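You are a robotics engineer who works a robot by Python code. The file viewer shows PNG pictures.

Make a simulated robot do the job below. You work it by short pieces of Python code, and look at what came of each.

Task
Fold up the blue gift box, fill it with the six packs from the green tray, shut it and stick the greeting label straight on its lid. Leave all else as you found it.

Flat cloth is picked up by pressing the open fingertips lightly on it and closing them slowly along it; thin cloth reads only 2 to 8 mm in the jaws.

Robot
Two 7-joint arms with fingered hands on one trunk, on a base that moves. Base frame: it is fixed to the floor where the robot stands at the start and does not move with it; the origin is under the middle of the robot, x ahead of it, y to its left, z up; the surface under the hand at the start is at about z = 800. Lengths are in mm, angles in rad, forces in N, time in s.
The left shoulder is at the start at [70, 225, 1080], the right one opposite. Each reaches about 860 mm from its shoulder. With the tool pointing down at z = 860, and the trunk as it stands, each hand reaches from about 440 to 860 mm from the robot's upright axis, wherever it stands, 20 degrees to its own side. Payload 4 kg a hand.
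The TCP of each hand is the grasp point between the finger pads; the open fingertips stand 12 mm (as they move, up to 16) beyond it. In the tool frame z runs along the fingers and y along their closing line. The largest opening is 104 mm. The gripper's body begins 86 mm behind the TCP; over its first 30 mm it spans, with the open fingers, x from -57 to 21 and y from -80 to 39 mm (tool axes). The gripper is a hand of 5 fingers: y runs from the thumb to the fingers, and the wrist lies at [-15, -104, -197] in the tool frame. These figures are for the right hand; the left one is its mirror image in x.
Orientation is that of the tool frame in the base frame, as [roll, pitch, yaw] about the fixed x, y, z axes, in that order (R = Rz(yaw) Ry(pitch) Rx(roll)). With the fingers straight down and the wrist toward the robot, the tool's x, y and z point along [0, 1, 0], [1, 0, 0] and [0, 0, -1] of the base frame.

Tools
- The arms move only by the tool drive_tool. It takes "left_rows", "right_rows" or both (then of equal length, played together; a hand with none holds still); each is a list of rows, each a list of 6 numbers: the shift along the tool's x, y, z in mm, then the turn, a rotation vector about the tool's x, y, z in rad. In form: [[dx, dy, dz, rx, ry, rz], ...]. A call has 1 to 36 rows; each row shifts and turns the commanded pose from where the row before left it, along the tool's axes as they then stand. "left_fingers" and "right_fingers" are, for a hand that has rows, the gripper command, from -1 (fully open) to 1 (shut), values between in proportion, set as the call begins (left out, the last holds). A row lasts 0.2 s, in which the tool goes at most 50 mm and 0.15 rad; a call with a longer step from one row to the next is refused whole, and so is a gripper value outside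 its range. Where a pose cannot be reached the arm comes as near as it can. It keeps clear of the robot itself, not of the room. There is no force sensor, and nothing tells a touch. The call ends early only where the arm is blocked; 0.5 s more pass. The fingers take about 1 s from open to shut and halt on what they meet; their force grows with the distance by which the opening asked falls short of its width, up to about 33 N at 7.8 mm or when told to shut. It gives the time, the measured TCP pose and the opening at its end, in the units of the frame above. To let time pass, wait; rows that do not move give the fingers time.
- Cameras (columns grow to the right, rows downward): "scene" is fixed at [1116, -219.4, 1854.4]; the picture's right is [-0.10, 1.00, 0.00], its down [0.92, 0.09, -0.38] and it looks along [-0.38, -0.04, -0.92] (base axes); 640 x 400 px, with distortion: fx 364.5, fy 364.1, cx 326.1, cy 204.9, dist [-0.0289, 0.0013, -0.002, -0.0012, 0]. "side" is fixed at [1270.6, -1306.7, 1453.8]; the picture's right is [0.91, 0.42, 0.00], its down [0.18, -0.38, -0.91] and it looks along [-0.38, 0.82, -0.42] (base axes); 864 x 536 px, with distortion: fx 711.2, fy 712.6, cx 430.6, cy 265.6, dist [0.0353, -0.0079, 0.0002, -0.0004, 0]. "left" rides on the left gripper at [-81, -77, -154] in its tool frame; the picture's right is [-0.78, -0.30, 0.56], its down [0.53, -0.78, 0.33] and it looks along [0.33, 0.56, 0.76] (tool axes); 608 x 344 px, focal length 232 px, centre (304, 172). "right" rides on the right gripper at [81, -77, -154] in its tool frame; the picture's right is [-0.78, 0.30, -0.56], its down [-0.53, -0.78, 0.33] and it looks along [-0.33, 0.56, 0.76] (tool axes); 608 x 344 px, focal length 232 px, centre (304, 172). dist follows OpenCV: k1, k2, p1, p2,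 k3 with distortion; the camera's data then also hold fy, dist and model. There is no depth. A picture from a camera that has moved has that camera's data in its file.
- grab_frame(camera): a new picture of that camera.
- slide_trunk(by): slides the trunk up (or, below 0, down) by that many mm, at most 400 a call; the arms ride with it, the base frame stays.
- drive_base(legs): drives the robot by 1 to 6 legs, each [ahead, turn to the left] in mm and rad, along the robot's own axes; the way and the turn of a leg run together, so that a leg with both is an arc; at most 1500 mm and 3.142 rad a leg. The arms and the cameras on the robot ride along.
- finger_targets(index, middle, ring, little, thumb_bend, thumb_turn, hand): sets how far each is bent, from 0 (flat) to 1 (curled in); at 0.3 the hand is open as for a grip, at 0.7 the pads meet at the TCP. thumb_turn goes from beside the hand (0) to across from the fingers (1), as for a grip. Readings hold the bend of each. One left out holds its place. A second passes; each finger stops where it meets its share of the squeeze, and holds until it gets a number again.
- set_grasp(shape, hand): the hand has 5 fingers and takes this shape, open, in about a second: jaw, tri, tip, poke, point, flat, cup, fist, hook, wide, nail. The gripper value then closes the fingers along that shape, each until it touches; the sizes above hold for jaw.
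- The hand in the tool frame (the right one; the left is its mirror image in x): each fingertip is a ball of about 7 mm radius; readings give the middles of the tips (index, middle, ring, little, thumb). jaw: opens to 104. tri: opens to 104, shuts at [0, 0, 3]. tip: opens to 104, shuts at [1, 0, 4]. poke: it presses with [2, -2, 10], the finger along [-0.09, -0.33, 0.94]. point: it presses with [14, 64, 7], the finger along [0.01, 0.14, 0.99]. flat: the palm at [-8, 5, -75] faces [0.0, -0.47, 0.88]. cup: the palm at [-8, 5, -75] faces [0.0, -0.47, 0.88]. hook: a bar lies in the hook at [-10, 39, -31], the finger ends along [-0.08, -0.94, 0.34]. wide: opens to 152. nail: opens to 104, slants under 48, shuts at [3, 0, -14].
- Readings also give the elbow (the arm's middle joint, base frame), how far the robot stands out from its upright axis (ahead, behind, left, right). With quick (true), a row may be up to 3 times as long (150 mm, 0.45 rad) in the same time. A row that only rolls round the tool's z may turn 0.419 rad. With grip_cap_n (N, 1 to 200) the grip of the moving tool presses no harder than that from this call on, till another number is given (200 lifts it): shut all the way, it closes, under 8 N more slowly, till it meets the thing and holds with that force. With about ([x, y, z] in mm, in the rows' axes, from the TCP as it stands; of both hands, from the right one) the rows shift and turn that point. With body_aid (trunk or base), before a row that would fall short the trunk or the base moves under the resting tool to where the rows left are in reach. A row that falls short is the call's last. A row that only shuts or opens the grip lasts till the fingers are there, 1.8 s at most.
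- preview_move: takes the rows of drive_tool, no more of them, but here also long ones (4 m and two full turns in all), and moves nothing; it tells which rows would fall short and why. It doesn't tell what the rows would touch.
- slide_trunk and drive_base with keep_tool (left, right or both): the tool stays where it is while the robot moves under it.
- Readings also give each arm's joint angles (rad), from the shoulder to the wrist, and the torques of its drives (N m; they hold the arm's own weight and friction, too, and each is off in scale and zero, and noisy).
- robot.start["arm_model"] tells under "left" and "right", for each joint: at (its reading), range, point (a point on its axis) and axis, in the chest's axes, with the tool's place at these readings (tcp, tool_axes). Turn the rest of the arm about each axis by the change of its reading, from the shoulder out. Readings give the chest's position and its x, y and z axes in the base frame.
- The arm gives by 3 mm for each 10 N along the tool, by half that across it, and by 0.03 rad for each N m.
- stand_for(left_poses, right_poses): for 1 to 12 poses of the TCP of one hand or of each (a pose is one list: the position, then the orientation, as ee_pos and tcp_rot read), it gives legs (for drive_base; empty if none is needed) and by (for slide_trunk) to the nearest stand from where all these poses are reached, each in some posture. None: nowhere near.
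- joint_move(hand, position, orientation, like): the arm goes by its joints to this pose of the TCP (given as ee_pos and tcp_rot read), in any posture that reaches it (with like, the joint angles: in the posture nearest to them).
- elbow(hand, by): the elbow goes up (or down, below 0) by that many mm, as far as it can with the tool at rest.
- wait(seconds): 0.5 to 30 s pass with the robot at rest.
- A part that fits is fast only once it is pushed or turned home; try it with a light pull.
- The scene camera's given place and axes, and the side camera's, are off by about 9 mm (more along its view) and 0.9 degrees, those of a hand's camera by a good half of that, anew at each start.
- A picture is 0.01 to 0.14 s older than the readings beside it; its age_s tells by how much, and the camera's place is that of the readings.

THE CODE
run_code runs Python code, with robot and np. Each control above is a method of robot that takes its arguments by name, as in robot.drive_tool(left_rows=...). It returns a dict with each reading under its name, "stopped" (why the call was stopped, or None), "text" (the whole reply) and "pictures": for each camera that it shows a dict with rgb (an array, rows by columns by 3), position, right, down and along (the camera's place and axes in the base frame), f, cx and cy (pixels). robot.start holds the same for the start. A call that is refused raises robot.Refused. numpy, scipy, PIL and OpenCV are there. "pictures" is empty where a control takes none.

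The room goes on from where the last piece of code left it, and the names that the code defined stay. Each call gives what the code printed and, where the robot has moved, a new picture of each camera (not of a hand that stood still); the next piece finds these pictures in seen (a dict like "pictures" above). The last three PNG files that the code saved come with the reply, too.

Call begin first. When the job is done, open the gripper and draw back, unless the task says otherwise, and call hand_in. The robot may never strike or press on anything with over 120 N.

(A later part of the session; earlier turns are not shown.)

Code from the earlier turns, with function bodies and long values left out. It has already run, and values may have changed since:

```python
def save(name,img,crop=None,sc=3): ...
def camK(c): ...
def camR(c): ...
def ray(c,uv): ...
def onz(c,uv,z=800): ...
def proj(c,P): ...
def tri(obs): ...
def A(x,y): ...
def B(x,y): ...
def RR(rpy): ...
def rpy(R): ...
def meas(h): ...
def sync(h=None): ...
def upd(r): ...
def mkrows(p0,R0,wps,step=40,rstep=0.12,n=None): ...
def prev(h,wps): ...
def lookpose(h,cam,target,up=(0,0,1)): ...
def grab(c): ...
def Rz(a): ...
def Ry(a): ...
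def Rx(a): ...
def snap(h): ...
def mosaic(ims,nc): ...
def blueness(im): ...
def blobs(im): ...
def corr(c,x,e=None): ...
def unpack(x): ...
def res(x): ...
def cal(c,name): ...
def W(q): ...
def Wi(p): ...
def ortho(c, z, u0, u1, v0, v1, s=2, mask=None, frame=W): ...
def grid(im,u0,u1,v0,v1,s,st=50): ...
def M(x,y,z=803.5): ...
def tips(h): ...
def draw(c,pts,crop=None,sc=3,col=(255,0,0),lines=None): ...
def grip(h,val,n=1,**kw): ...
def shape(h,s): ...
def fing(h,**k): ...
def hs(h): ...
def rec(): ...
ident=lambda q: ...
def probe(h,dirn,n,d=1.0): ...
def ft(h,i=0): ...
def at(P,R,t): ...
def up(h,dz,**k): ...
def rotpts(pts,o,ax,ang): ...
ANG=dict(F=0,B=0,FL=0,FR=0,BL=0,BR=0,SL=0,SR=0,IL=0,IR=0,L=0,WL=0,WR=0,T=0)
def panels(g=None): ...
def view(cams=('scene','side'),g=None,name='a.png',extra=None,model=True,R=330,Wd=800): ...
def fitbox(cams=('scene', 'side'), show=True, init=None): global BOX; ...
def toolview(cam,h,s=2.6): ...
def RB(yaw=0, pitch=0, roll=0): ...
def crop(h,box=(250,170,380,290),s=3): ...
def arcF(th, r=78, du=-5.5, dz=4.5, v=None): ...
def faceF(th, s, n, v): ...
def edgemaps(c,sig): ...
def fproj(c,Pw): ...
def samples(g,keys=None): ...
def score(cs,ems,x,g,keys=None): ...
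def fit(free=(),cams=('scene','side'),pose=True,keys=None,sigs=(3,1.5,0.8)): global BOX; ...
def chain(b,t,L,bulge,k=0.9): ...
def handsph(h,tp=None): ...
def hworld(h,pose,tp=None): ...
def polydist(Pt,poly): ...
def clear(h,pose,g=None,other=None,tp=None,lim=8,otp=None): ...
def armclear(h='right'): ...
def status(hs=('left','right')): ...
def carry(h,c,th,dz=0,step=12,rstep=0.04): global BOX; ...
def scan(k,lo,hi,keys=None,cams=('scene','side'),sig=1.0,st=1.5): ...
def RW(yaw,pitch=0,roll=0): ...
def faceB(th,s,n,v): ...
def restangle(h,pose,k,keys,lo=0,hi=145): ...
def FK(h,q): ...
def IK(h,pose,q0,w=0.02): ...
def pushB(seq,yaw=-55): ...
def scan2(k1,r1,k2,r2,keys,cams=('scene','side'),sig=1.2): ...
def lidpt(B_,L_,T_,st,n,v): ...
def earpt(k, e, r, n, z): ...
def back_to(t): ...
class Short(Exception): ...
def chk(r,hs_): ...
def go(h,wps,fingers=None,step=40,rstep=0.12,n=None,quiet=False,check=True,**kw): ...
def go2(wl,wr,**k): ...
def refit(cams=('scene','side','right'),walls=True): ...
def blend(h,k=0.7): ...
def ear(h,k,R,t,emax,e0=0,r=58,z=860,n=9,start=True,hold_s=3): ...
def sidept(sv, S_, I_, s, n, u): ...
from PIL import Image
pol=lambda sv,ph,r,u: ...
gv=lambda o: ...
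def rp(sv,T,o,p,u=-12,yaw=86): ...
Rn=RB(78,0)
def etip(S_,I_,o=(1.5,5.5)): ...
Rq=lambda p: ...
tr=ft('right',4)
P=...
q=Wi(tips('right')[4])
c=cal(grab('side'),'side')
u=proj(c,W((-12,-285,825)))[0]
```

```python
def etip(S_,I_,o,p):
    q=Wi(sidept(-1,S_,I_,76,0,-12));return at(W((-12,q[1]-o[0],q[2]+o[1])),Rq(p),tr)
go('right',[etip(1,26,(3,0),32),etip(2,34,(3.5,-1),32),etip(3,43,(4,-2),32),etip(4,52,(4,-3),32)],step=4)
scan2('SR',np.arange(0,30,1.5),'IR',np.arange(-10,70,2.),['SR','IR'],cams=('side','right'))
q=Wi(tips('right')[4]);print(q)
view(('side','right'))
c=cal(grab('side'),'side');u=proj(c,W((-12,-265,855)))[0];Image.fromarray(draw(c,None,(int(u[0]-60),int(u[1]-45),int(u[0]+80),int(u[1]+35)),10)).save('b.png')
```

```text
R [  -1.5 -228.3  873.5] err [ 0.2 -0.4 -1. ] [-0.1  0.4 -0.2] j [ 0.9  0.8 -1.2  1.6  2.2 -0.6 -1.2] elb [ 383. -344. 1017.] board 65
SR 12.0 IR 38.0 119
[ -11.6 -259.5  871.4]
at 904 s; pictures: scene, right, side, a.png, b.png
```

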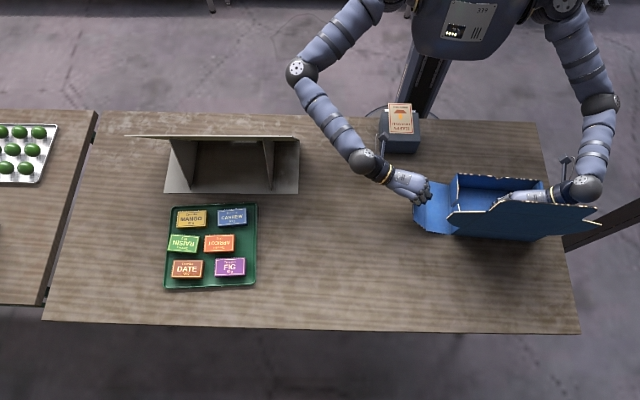

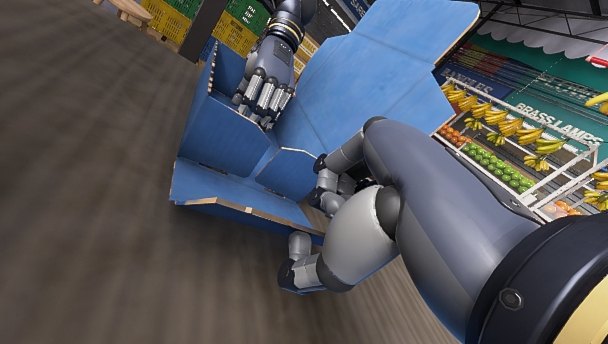

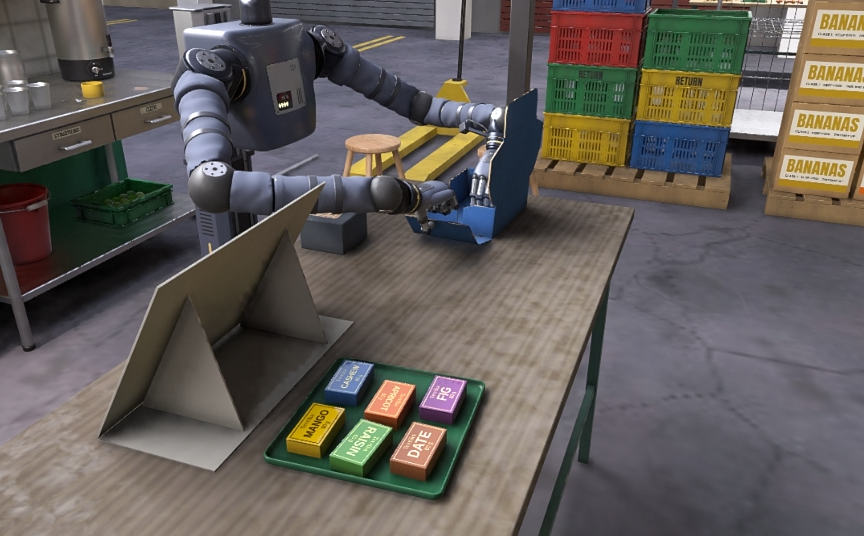

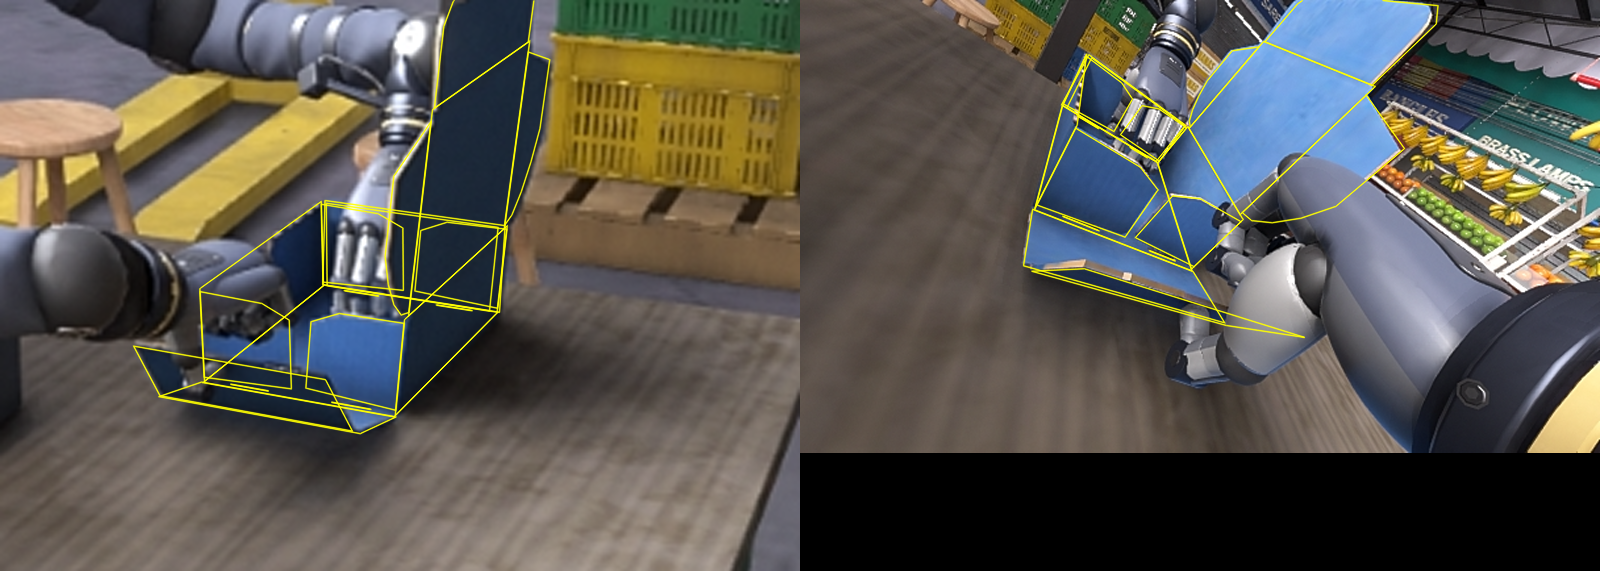

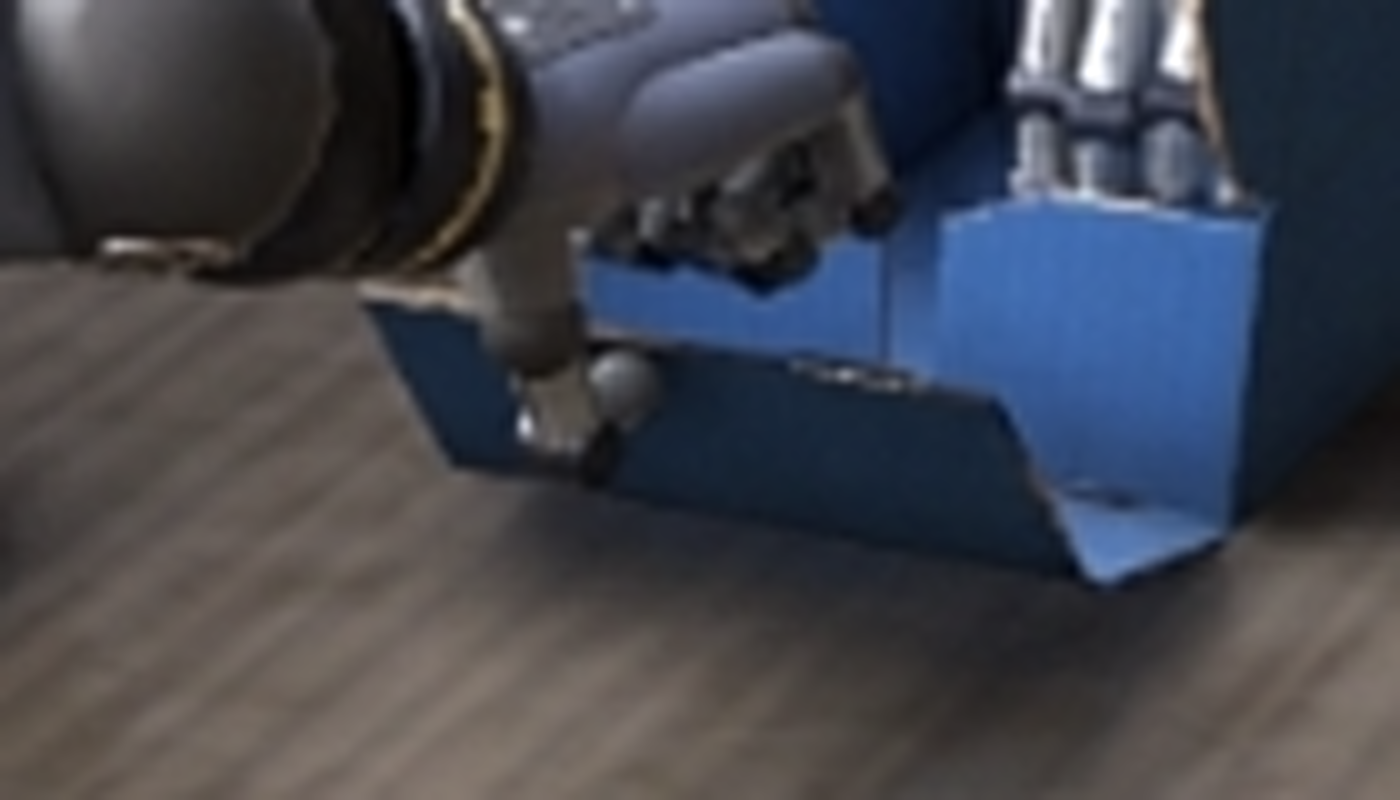

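```python
pl=[(18,36,63,30),(26,32,59,26),(36,28,58,21),(50,26,58,16),(60,25,58,13),(70,25,58,12),(80,25,58,12),(90,25,58,12),(90,35,58,12),(90,45,58,12),(90,55,58,12)]
P=[at(sidept(-1,s,i,sv,8.3,-12),RB(74+min(6,k),p),tr) for k,(s,i,sv,p) in enumerate(pl)]
go('right',P[:3],step=6,rstep=0.06)
scan2('SR',np.arange(10,60,2),'IR',np.arange(0,60,2.),['SR','IR'],cams=('side','right'))
if ANG['SR']>20:
    go('right',P[3:],step=8)
    ANG['SR']=90;ANG['IR']=55
view(('scene','side','left','right'))
```

```text
R [  -1.7 -198.7  897.1] err [ 1.  -1.1 -2.2] [-0.2 -0.  -0.1] j [ 1.2  0.7 -1.4  1.6  2.  -0.7 -0.8] elb [ 424. -326. 1069.] board 87
SR 28 IR 46.0 119
R [ -4.6 -51.5 918. ] err [ 0.5 -0.5 -1. ] [ 0.2  0.  -0.2] j [ 1.4  0.3 -1.6  1.4  1.8 -0.7 -0.4] elb [ 499. -199. 1111.] board 136
at 912 s; pictures: scene, right, side, a.png
```

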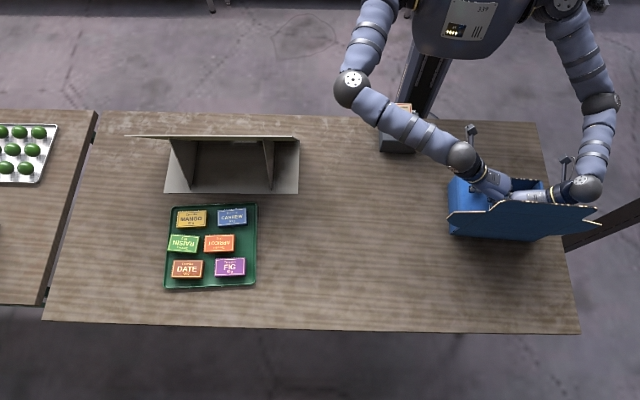

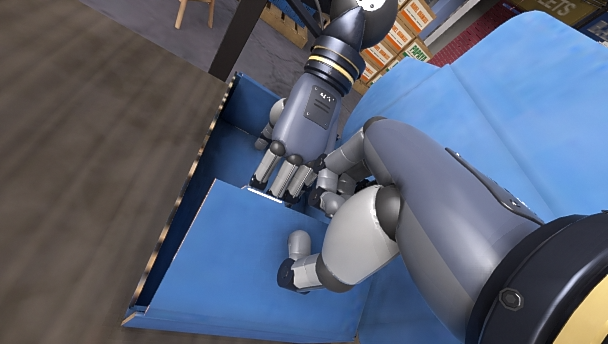

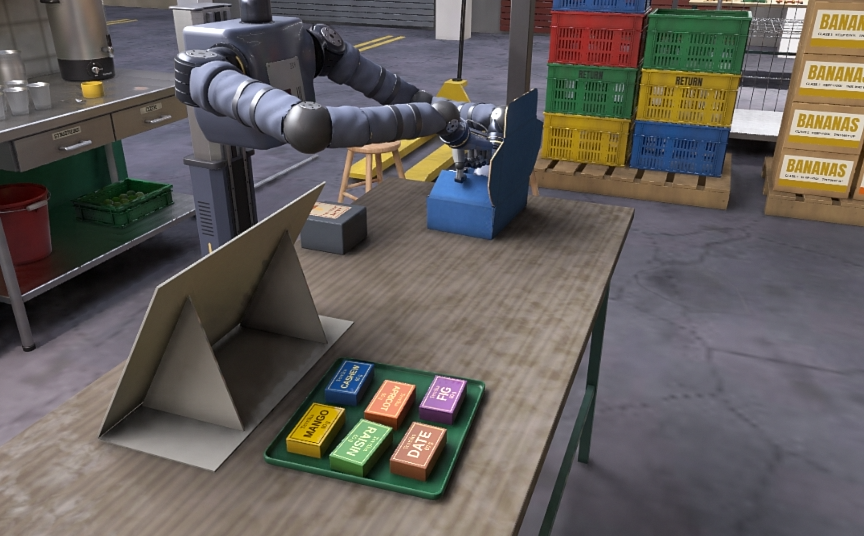

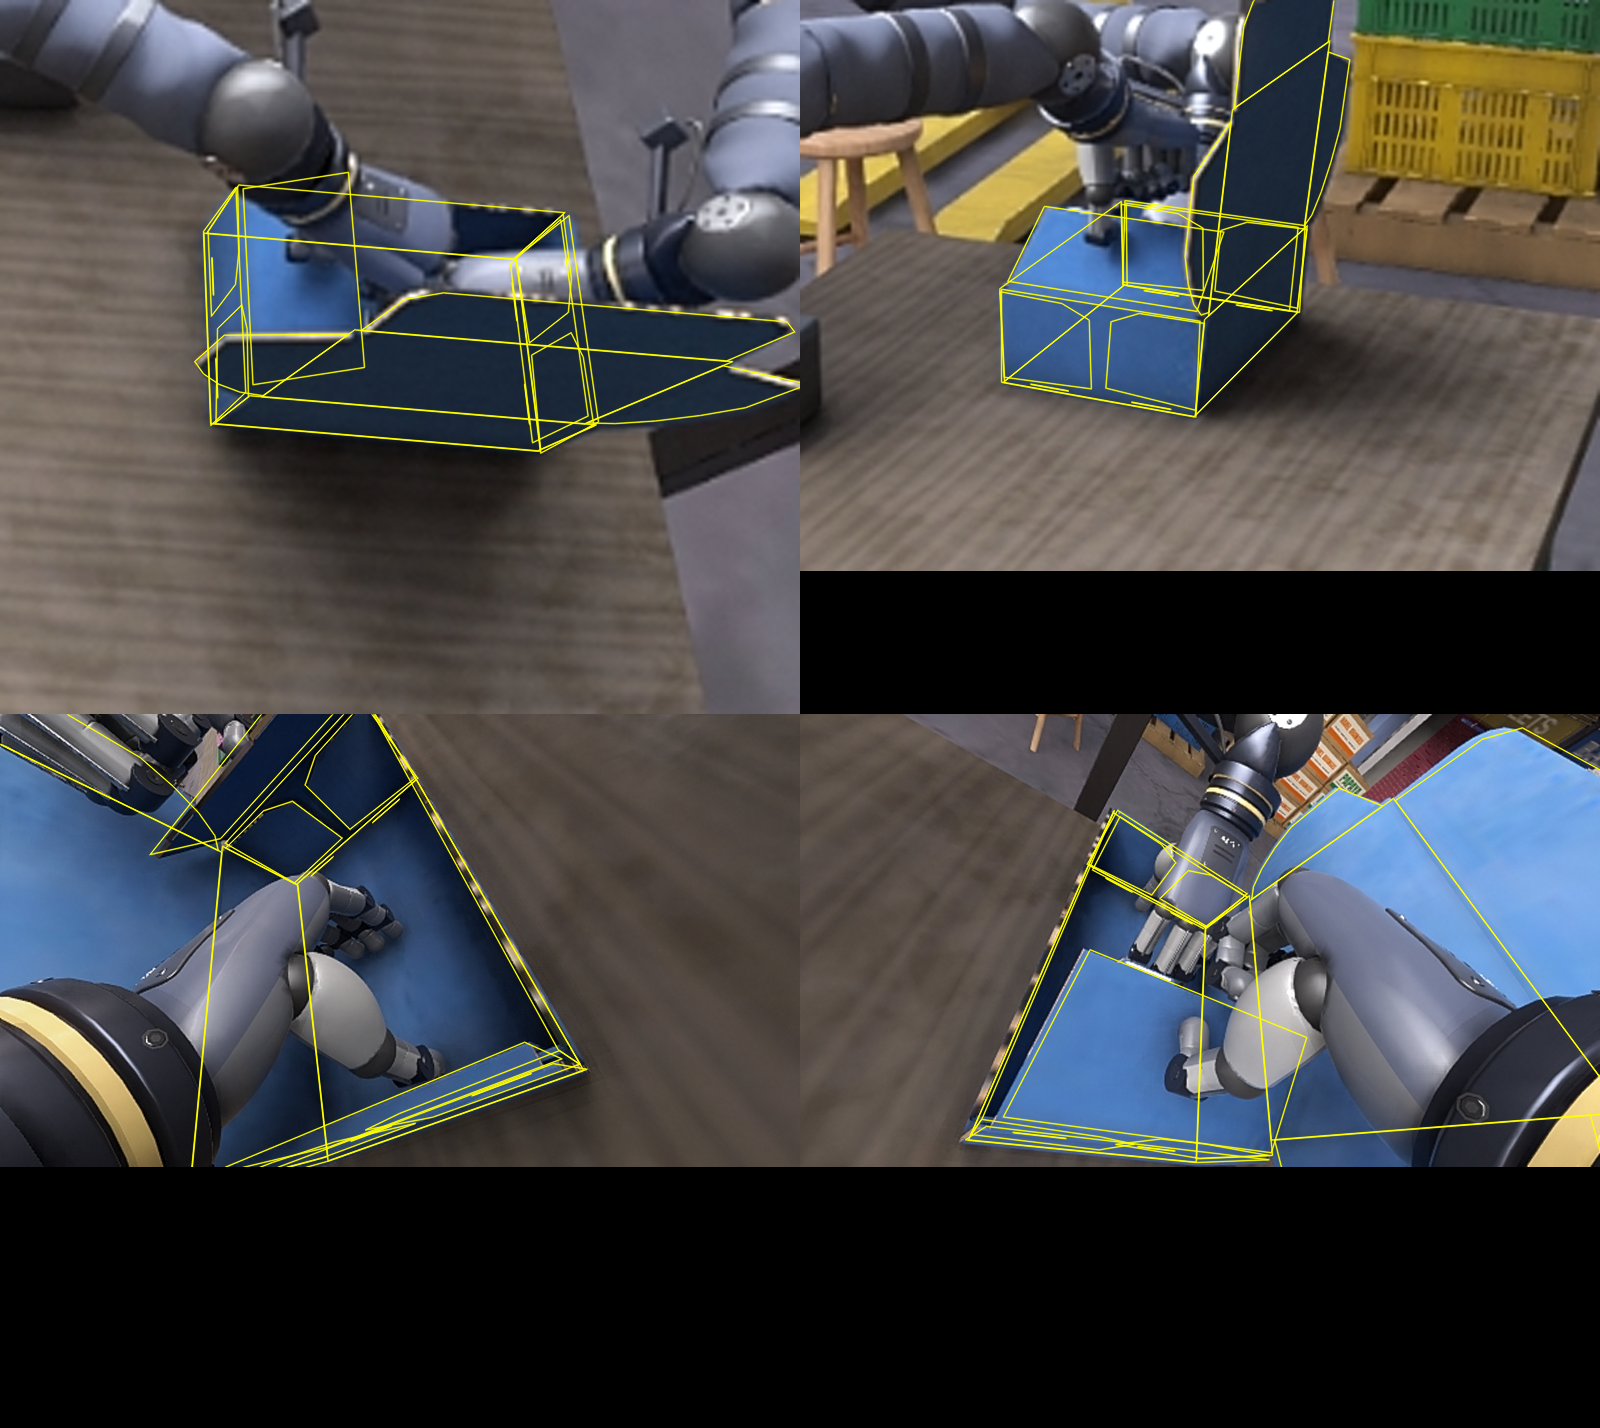

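```python
pl=[(65,58),(75,58),(85,58),(95,57),(102,57),(107,57)]
P=[at(sidept(-1,90,i,s,8.3,-12),RB(80,11),tr) for i,s in pl]
cl=clear('right',P[-1],{'SR':90,'IR':107},other=meas('left'));print(cl)
assert [v for k,v in cl.items() if k.startswith('hands')][0]>8
go('right',P,step=8)
upd(robot.wait(seconds=4))
ANG['IR']=108;view(('left','right'),name='b.png')
R1r=RB(80,11)
go('right',[at(sidept(-1,s,i,56,8.3,-12),R1r,tr) for s,i in [(90,100),(88,88),(82,76),(74,66),(66,56),(58,46),(52,40)]],step=14,quiet=True)
go('right',[at(W((-12,-215,960)),R1r,tr)],step=25)
scan2('SR',np.arange(50,90,2.),'IR',np.arange(30,100,2.),['SR','IR'],cams=('scene','side','left','right'))
view(('scene','side','left','right'))
```

```text
{'IR:t3': -2, 'IR:t2': -2, 'hands m1-palm': 14}
R [ -5.  -35.1 867.1] err [ 0.1 -0.5 -0.5] [-0.2  0.3  0. ] j [ 1.3  0.2 -1.6  1.3  1.7 -0.7 -0.5] elb [ 500. -178. 1085.] board 146
R [  -4.6 -184.8  950.1] err [ 0.5 -0.6 -1.1] [ 0.1  0.2 -0.1] j [ 1.4  0.6 -1.5  1.6  1.9 -0.8 -0.6] elb [ 456. -304. 1125.] board 107
SR 68.0 IR 78.0 202
at 922 s; pictures: scene, right, side, b.png, a.png
```

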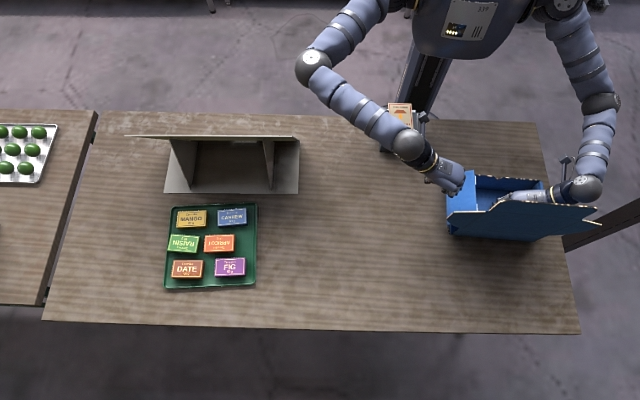

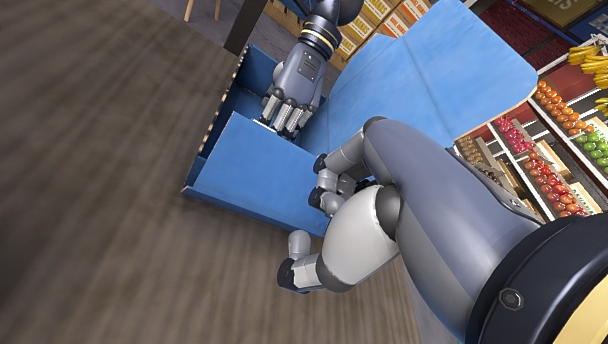

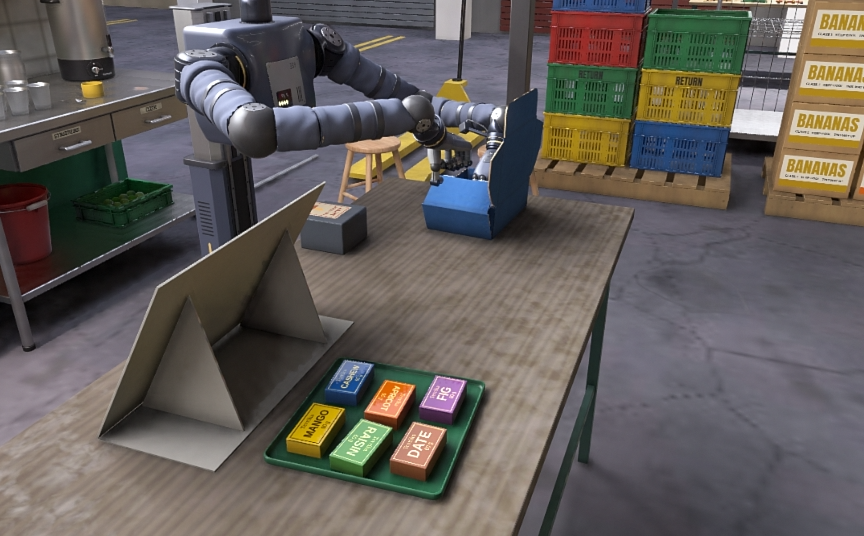

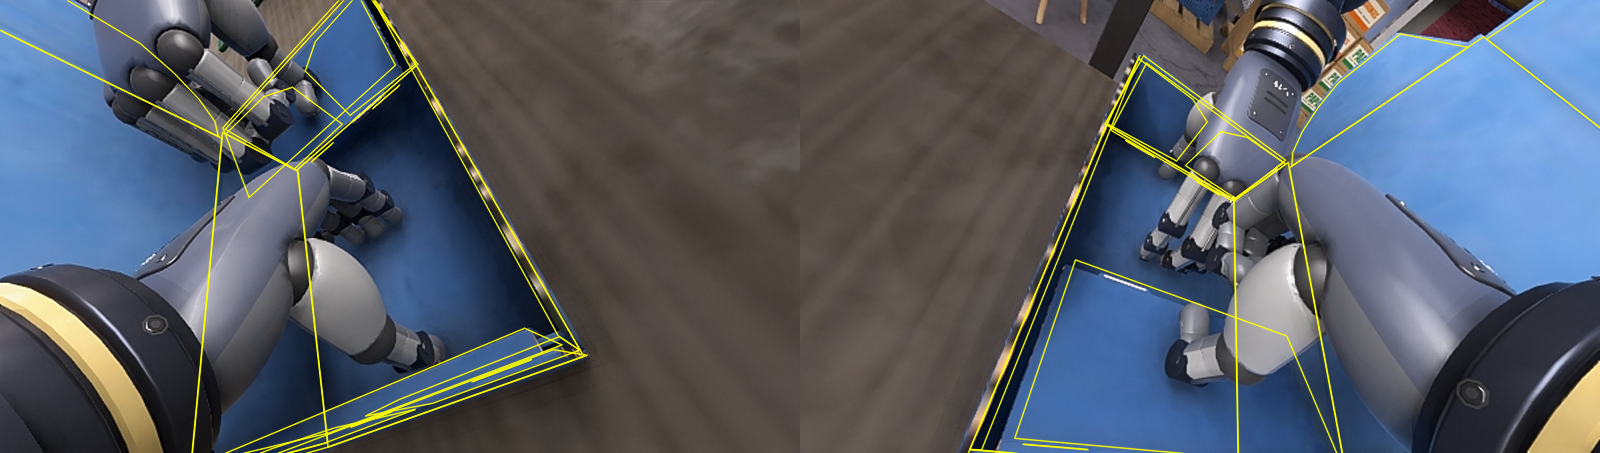

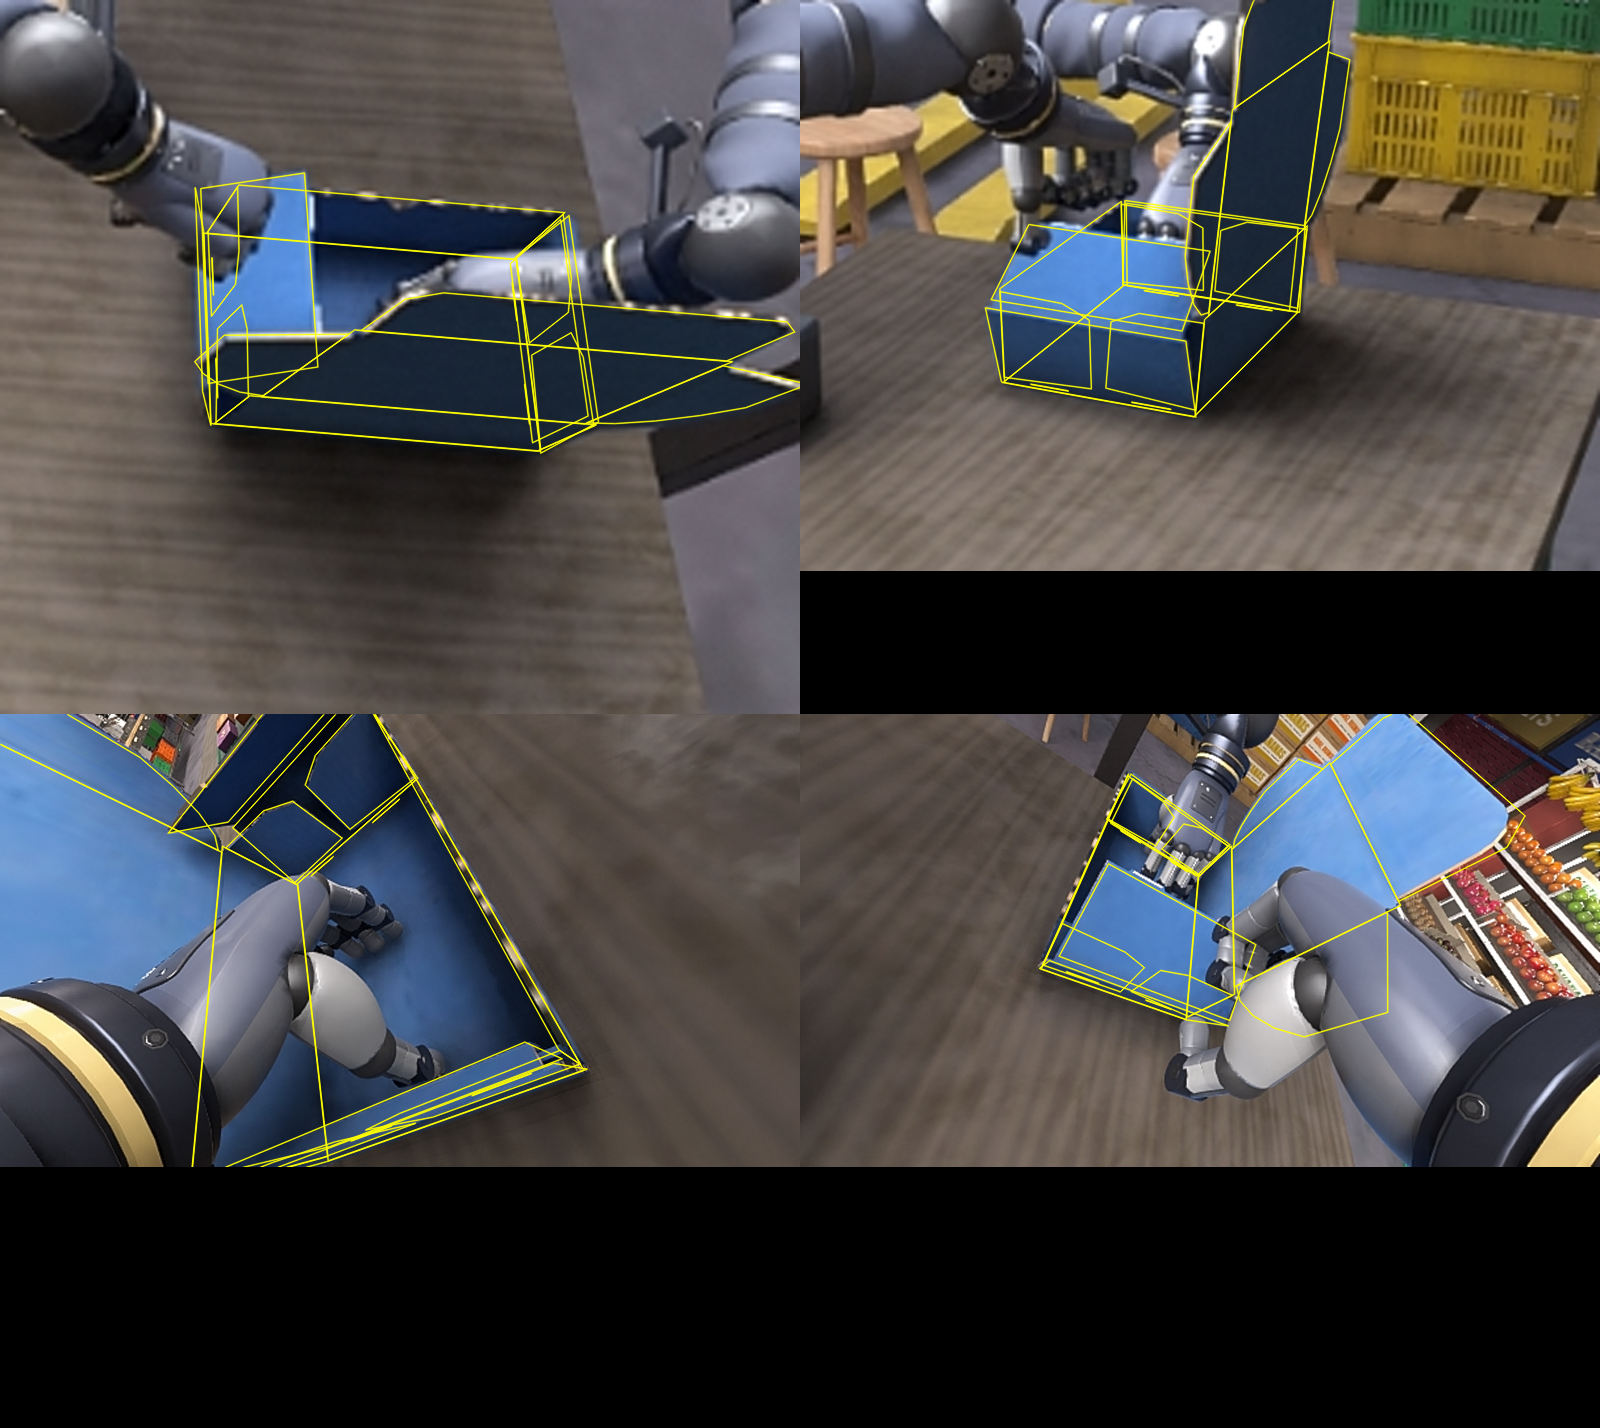

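```python
go('right',[(W((-12,-200,970)),RB(84,10))],quiet=True)
shape('right','jaw');grip('right',gv(62),n=3,grip_cap_n=15);hs('right')
go('right',[rp(-1,(200,935),62,25),rp(-1,(172,908),62,25)],quiet=True)
go('right',[rp(-1,(168,868),62,25),rp(-1,(152,865),62,25),rp(-1,(138,864),62,25)],step=8)
go('right',[rp(-1,(138,862),57,12)],fingers=gv(57),step=8,rstep=0.05,quiet=True)
go('right',[rp(-1,(138,857),52,6)],fingers=gv(52),step=8,rstep=0.05,quiet=True)
go('right',[rp(-1,(138.5,852),47,2)],fingers=gv(47),step=8,rstep=0.05)
go('right',[rp(-1,(139,845),42,0)],fingers=gv(42),step=5,rstep=0.05,quiet=True)
go('right',[rp(-1,(139,834),37,0)],fingers=gv(37),step=5,rstep=0.05)
print(Wi(tips('right')).round());hs('right')
ANG['SR']=90;ANG['IR']=152
view(('scene','side','left','right'))
```

```text
right jaw 62.2 [0.46, 0.46, 0.46, 0.47, 0.46, 1.0] [[5.6, 37.9, 4.3], [-11.1, 38.6, 3.5], [-26.7, 38.8, 0.8], [-41.7, 37.3, -10.6], [-0.3, -38.9, 2.7]]
R [ -10.1 -105.4  881.8] err [-0.4 -0.5 -1. ] [-0.4  0.  -0. ] j [ 1.1  0.5 -1.4  1.4  2.  -0.7 -1. ] elb [ 458. -258. 1038.] board 101
R [ -10.3 -108.2  854.6] err [-0.4  0.  -1.5] [ 0.1 -0.1 -0.1] j [ 1.4  0.3 -1.7  1.4  1.8 -0.8 -0.6] elb [ 494. -210. 1104.] board 130
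R [ -10.2 -113.8  835.9] err [ 0.  -0.2 -1.1] [-0.1 -0.1 -0.1] j [ 1.4  0.3 -1.7  1.3  1.8 -0.8 -0.6] elb [ 493. -209. 1095.] board 129
[[ -15.  -92.  832.]
 [   3.  -91.  831.]
 [  19.  -93.  836.]
 [  33.  -94.  848.]
 [ -12. -136.  833.]]
right jaw 32.5 [0.59, 0.57, 0.58, 0.61, 0.58, 1.0] [[6.3, 21.7, 4.3], [-11.7, 23.9, 4.4], [-27.8, 23.0, 0.2], [-41.5, 22.8, -12.3], [0.1, -21.8, 3.3]]
at 934 s; pictures: scene, right, side, a.png
```

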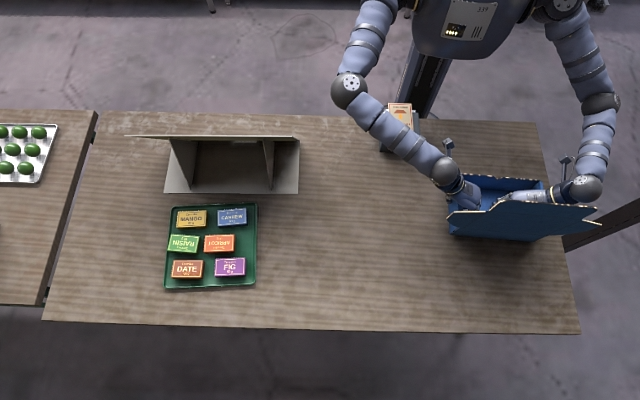

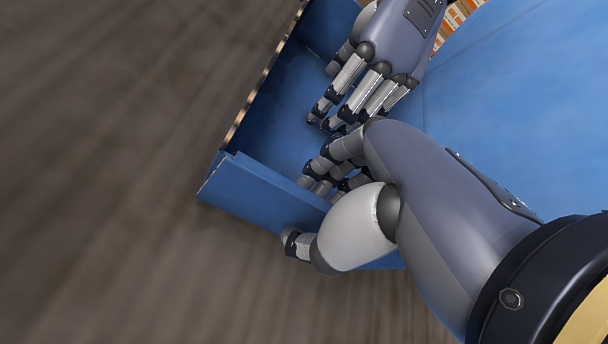

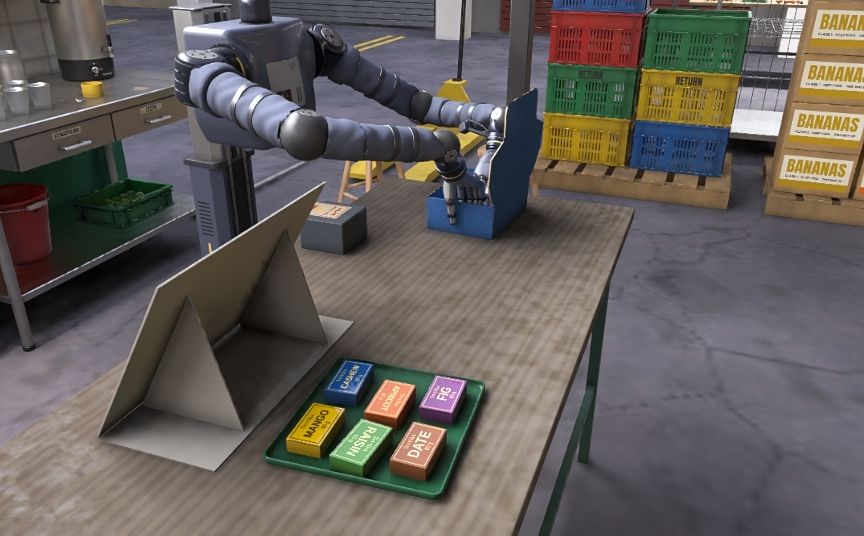

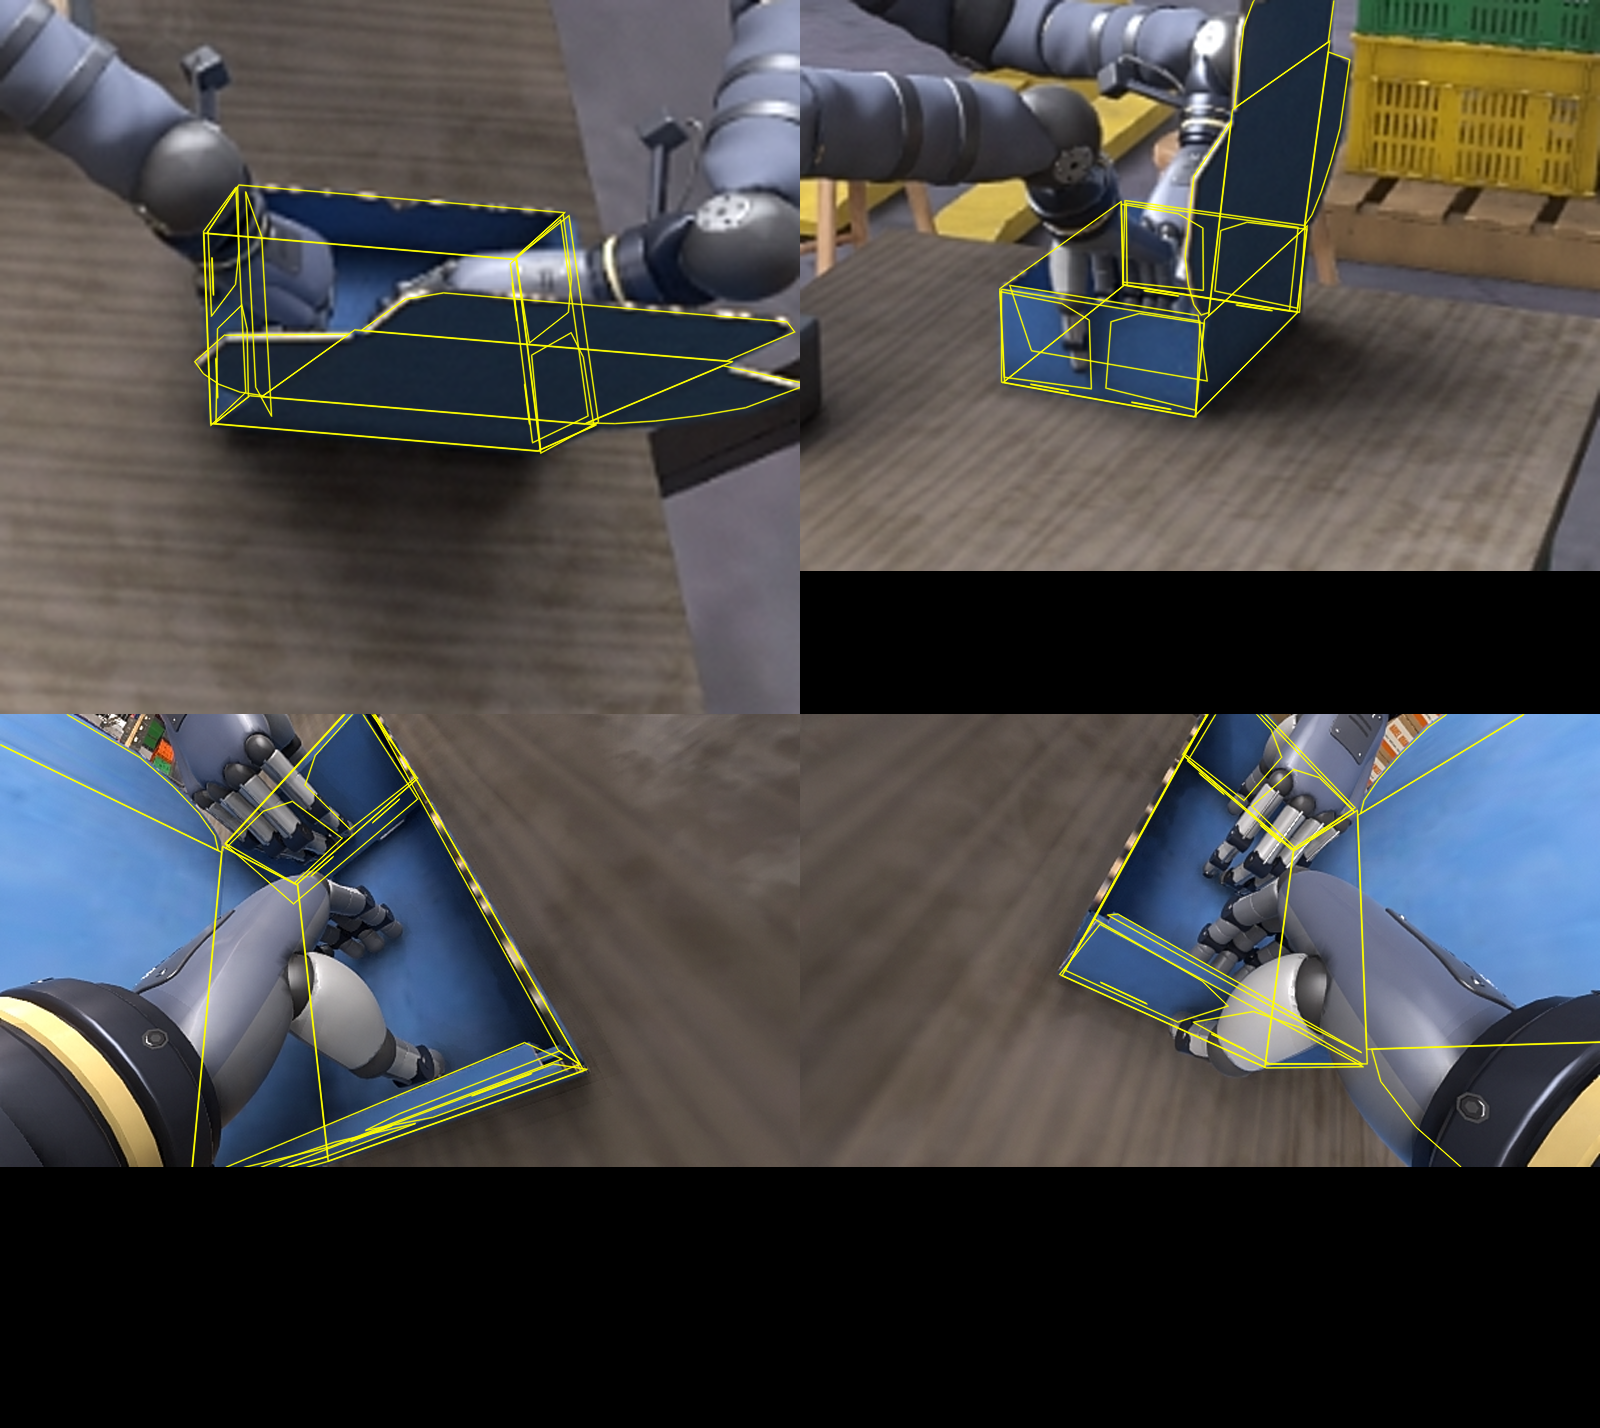

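```python
Rp=RB(88,0)
go('right',[(W((-10,-118.5,834.5)),Rp)],fingers=gv(26),step=3,rstep=0.03,grip_cap_n=25)
print(Wi(tips('right')).round())
go('right',[(W((-10,-122.5,835)),Rp)],fingers=1,step=1.5,grip_cap_n=200)
grip('right',1,n=3);print(Wi(tips('right')).round());hs('right')
go('right',[(W((-10,-123.5,835)),Rp)],step=1.5)
upd(robot.wait(seconds=1));print(Wi(tips('right')).round());hs('right');status()
c=cal(grab('left'),'left');Image.fromarray(draw(c,None,(148,0,358,180),6,lines=[W(panels()[k]) for k in ('s1R','s2R')])).save('b.png')
```

```text
R [  -9.6 -117.4  834.6] err [0.4 1.1 0.1] [-0.2  0.2 -0. ] j [ 1.4  0.3 -1.7  1.3  1.8 -0.8 -0.7] elb [ 493. -209. 1096.] board 129
[[ -14.  -98.  831.]
 [   2.  -98.  830.]
 [  18.  -99.  835.]
 [  34. -100.  847.]
 [ -11. -134.  833.]]
R [ -12.2 -121.1  835.4] err [-2.2  1.4  0.4] [0.  0.1 0. ] j [ 1.4  0.3 -1.7  1.3  1.8 -0.8 -0.7] elb [ 494. -215. 1090.] board 121
[[ -14. -115.  831.]
 [  -0. -114.  830.]
 [  15. -114.  834.]
 [  32. -114.  845.]
 [ -12. -133.  833.]]
right jaw 14.4 [0.7, 0.68, 0.67, 0.67, 0.66, 1.0] [[2.4, 10.3, 1.6], [-10.8, 12.4, 2.2], [-26.4, 13.0, -2.1], [-43.4, 12.8, -12.6], [-0.1, -6.9, -0.2]]
R [ -11.7 -124.9  832.6] err [-1.7 -1.4 -2.4] [-0.4  0.3  0.1] j [ 1.4  0.3 -1.7  1.3  1.8 -0.8 -0.7] elb [ 494. -215. 1095.] board 124
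[[ -14. -115.  830.]
 [  -0. -114.  831.]
 [  16. -114.  834.]
 [  33. -114.  846.]
 [ -11. -133.  832.]]
right jaw 11.5 [0.7, 0.69, 0.68, 0.68, 0.66, 1.0] [[2.0, 10.1, 2.2], [-11.1, 11.5, 1.6], [-27.9, 11.4, -1.3], [-44.8, 12.4, -13.5], [-0.8, -8.1, 1.1]]
L [-11.7  52.3 813.2] err [ 0.3 -0.7  8.2] [-0.6 -0.6  0. ] j [ 0.8  0.7 -0.8  1.4  1.6 -1.4 -1.1] elb [375. 533. 986.] 
R [ -11.9 -124.7  832.6] err [-1.9 -1.2 -2.4] [-0.3  0.3  0.2] j [ 1.4  0.3 -1.7  1.3  1.8 -0.9 -0.7] elb [ 494. -215. 1095.] board 124
at 939 s; pictures: scene, right, side, b.png
```

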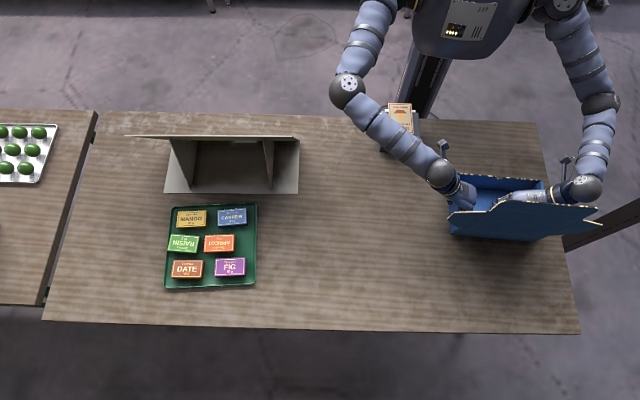

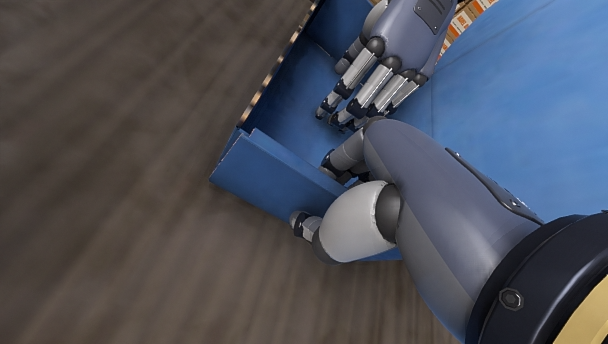

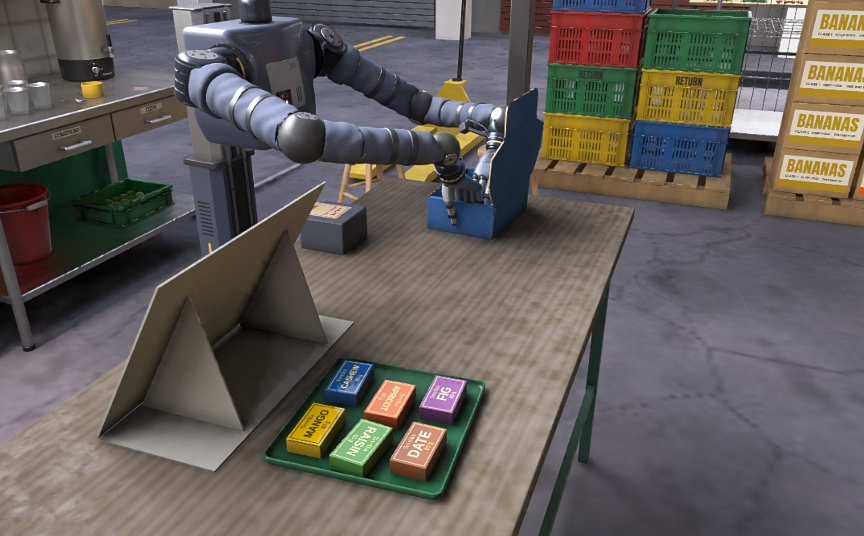

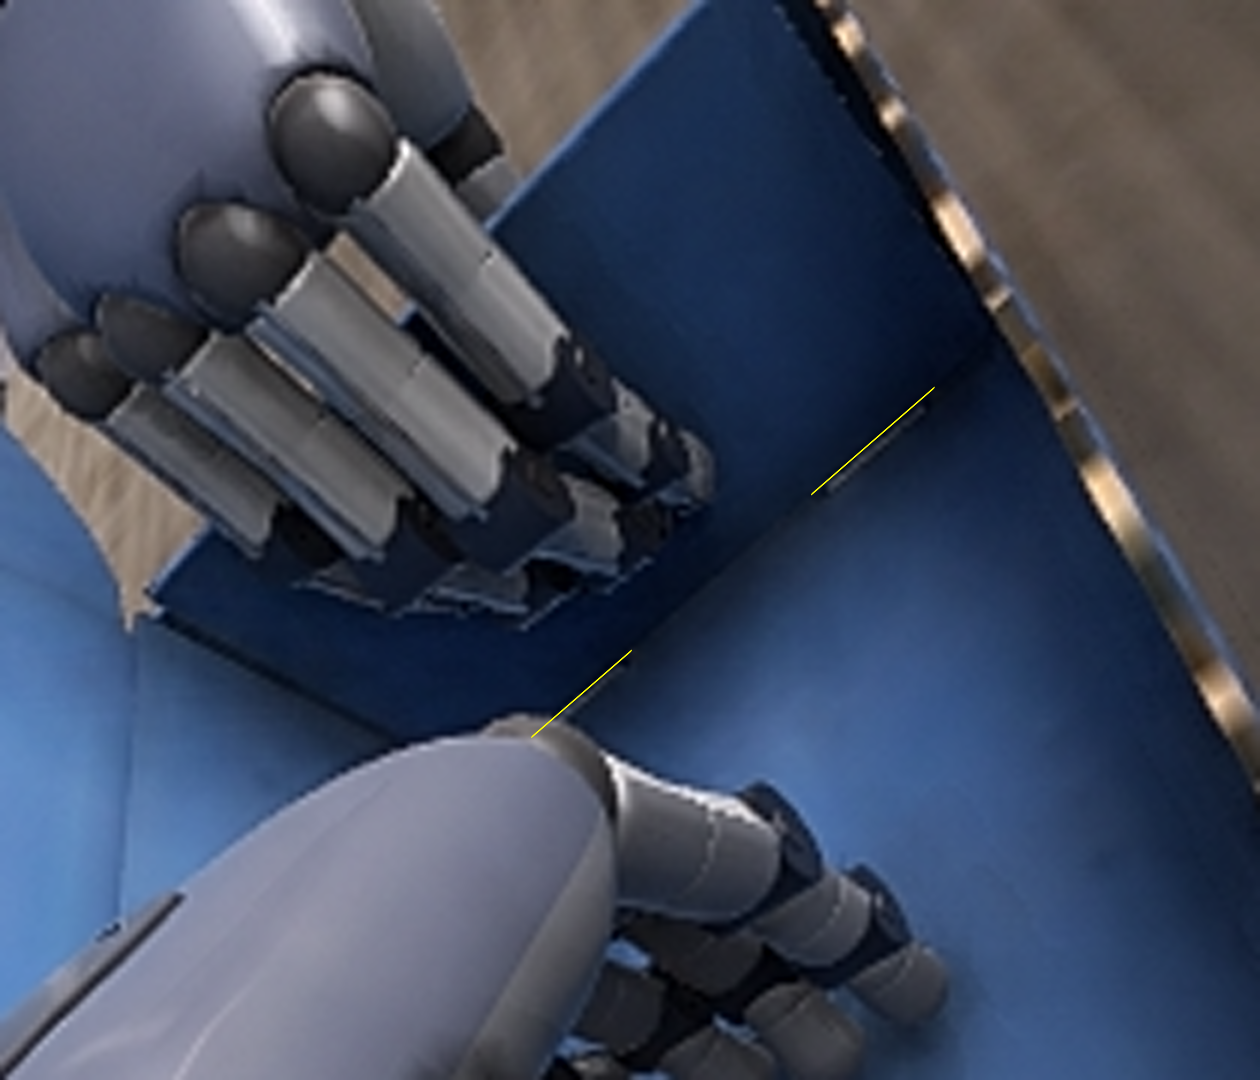

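```python
go('right',[(W((-10,-123.5,829)),Rp)],step=2);hs('right')
go('right',[(W((-10,-123.5,833)),Rp)],step=2,quiet=True)
grip('right',gv(20),n=2);grip('right',gv(40),n=2)
up('right',100,quiet=True)
go('right',[(W((-60,-200,980)),RB(60,0))])
c=cal(grab('left'),'left');Image.fromarray(draw(c,None,(148,0,358,180),6)).save('b.png')
ANG.update(SR=90,IR=180,FR=90,BR=90)
up('left',15,quiet=True);grip('left',gv(50),n=1)
go('left',[(W((-20,30,900)),RB(-80,5))],quiet=True)
fit(('F','B','L'),cams=('scene','side','left','right'))
view(('scene','side','left','right'))
```

```text
R [ -11.8 -124.4  832.1] err [-1.8 -0.9  3.1] [-0.2  0.   0.2] j [ 1.4  0.3 -1.7  1.3  1.8 -0.8 -0.7] elb [ 491. -213. 1092.] board 126
right jaw 11.6 [0.7, 0.69, 0.68, 0.68, 0.66, 1.0] [[2.0, 10.1, 2.2], [-11.1, 11.5, 1.6], [-27.9, 11.4, -1.3], [-43.9, 12.0, -11.8], [-0.8, -8.1, 1.1]]
R [ -60.9 -200.8  978.6] err [-0.9 -0.8 -1.4] [ 0.1  0.1 -0.2] j [ 1.7  0.7 -1.7  1.9  1.5 -0.9  0.2] elb [ 441. -321. 1200.] board 162
BOX [665.5 262.9] 0.15 {'F': 88.1, 'B': 86.0, 'L': -0.1} 892
at 948 s; pictures: scene, right, left, side, b.png, a.png
```

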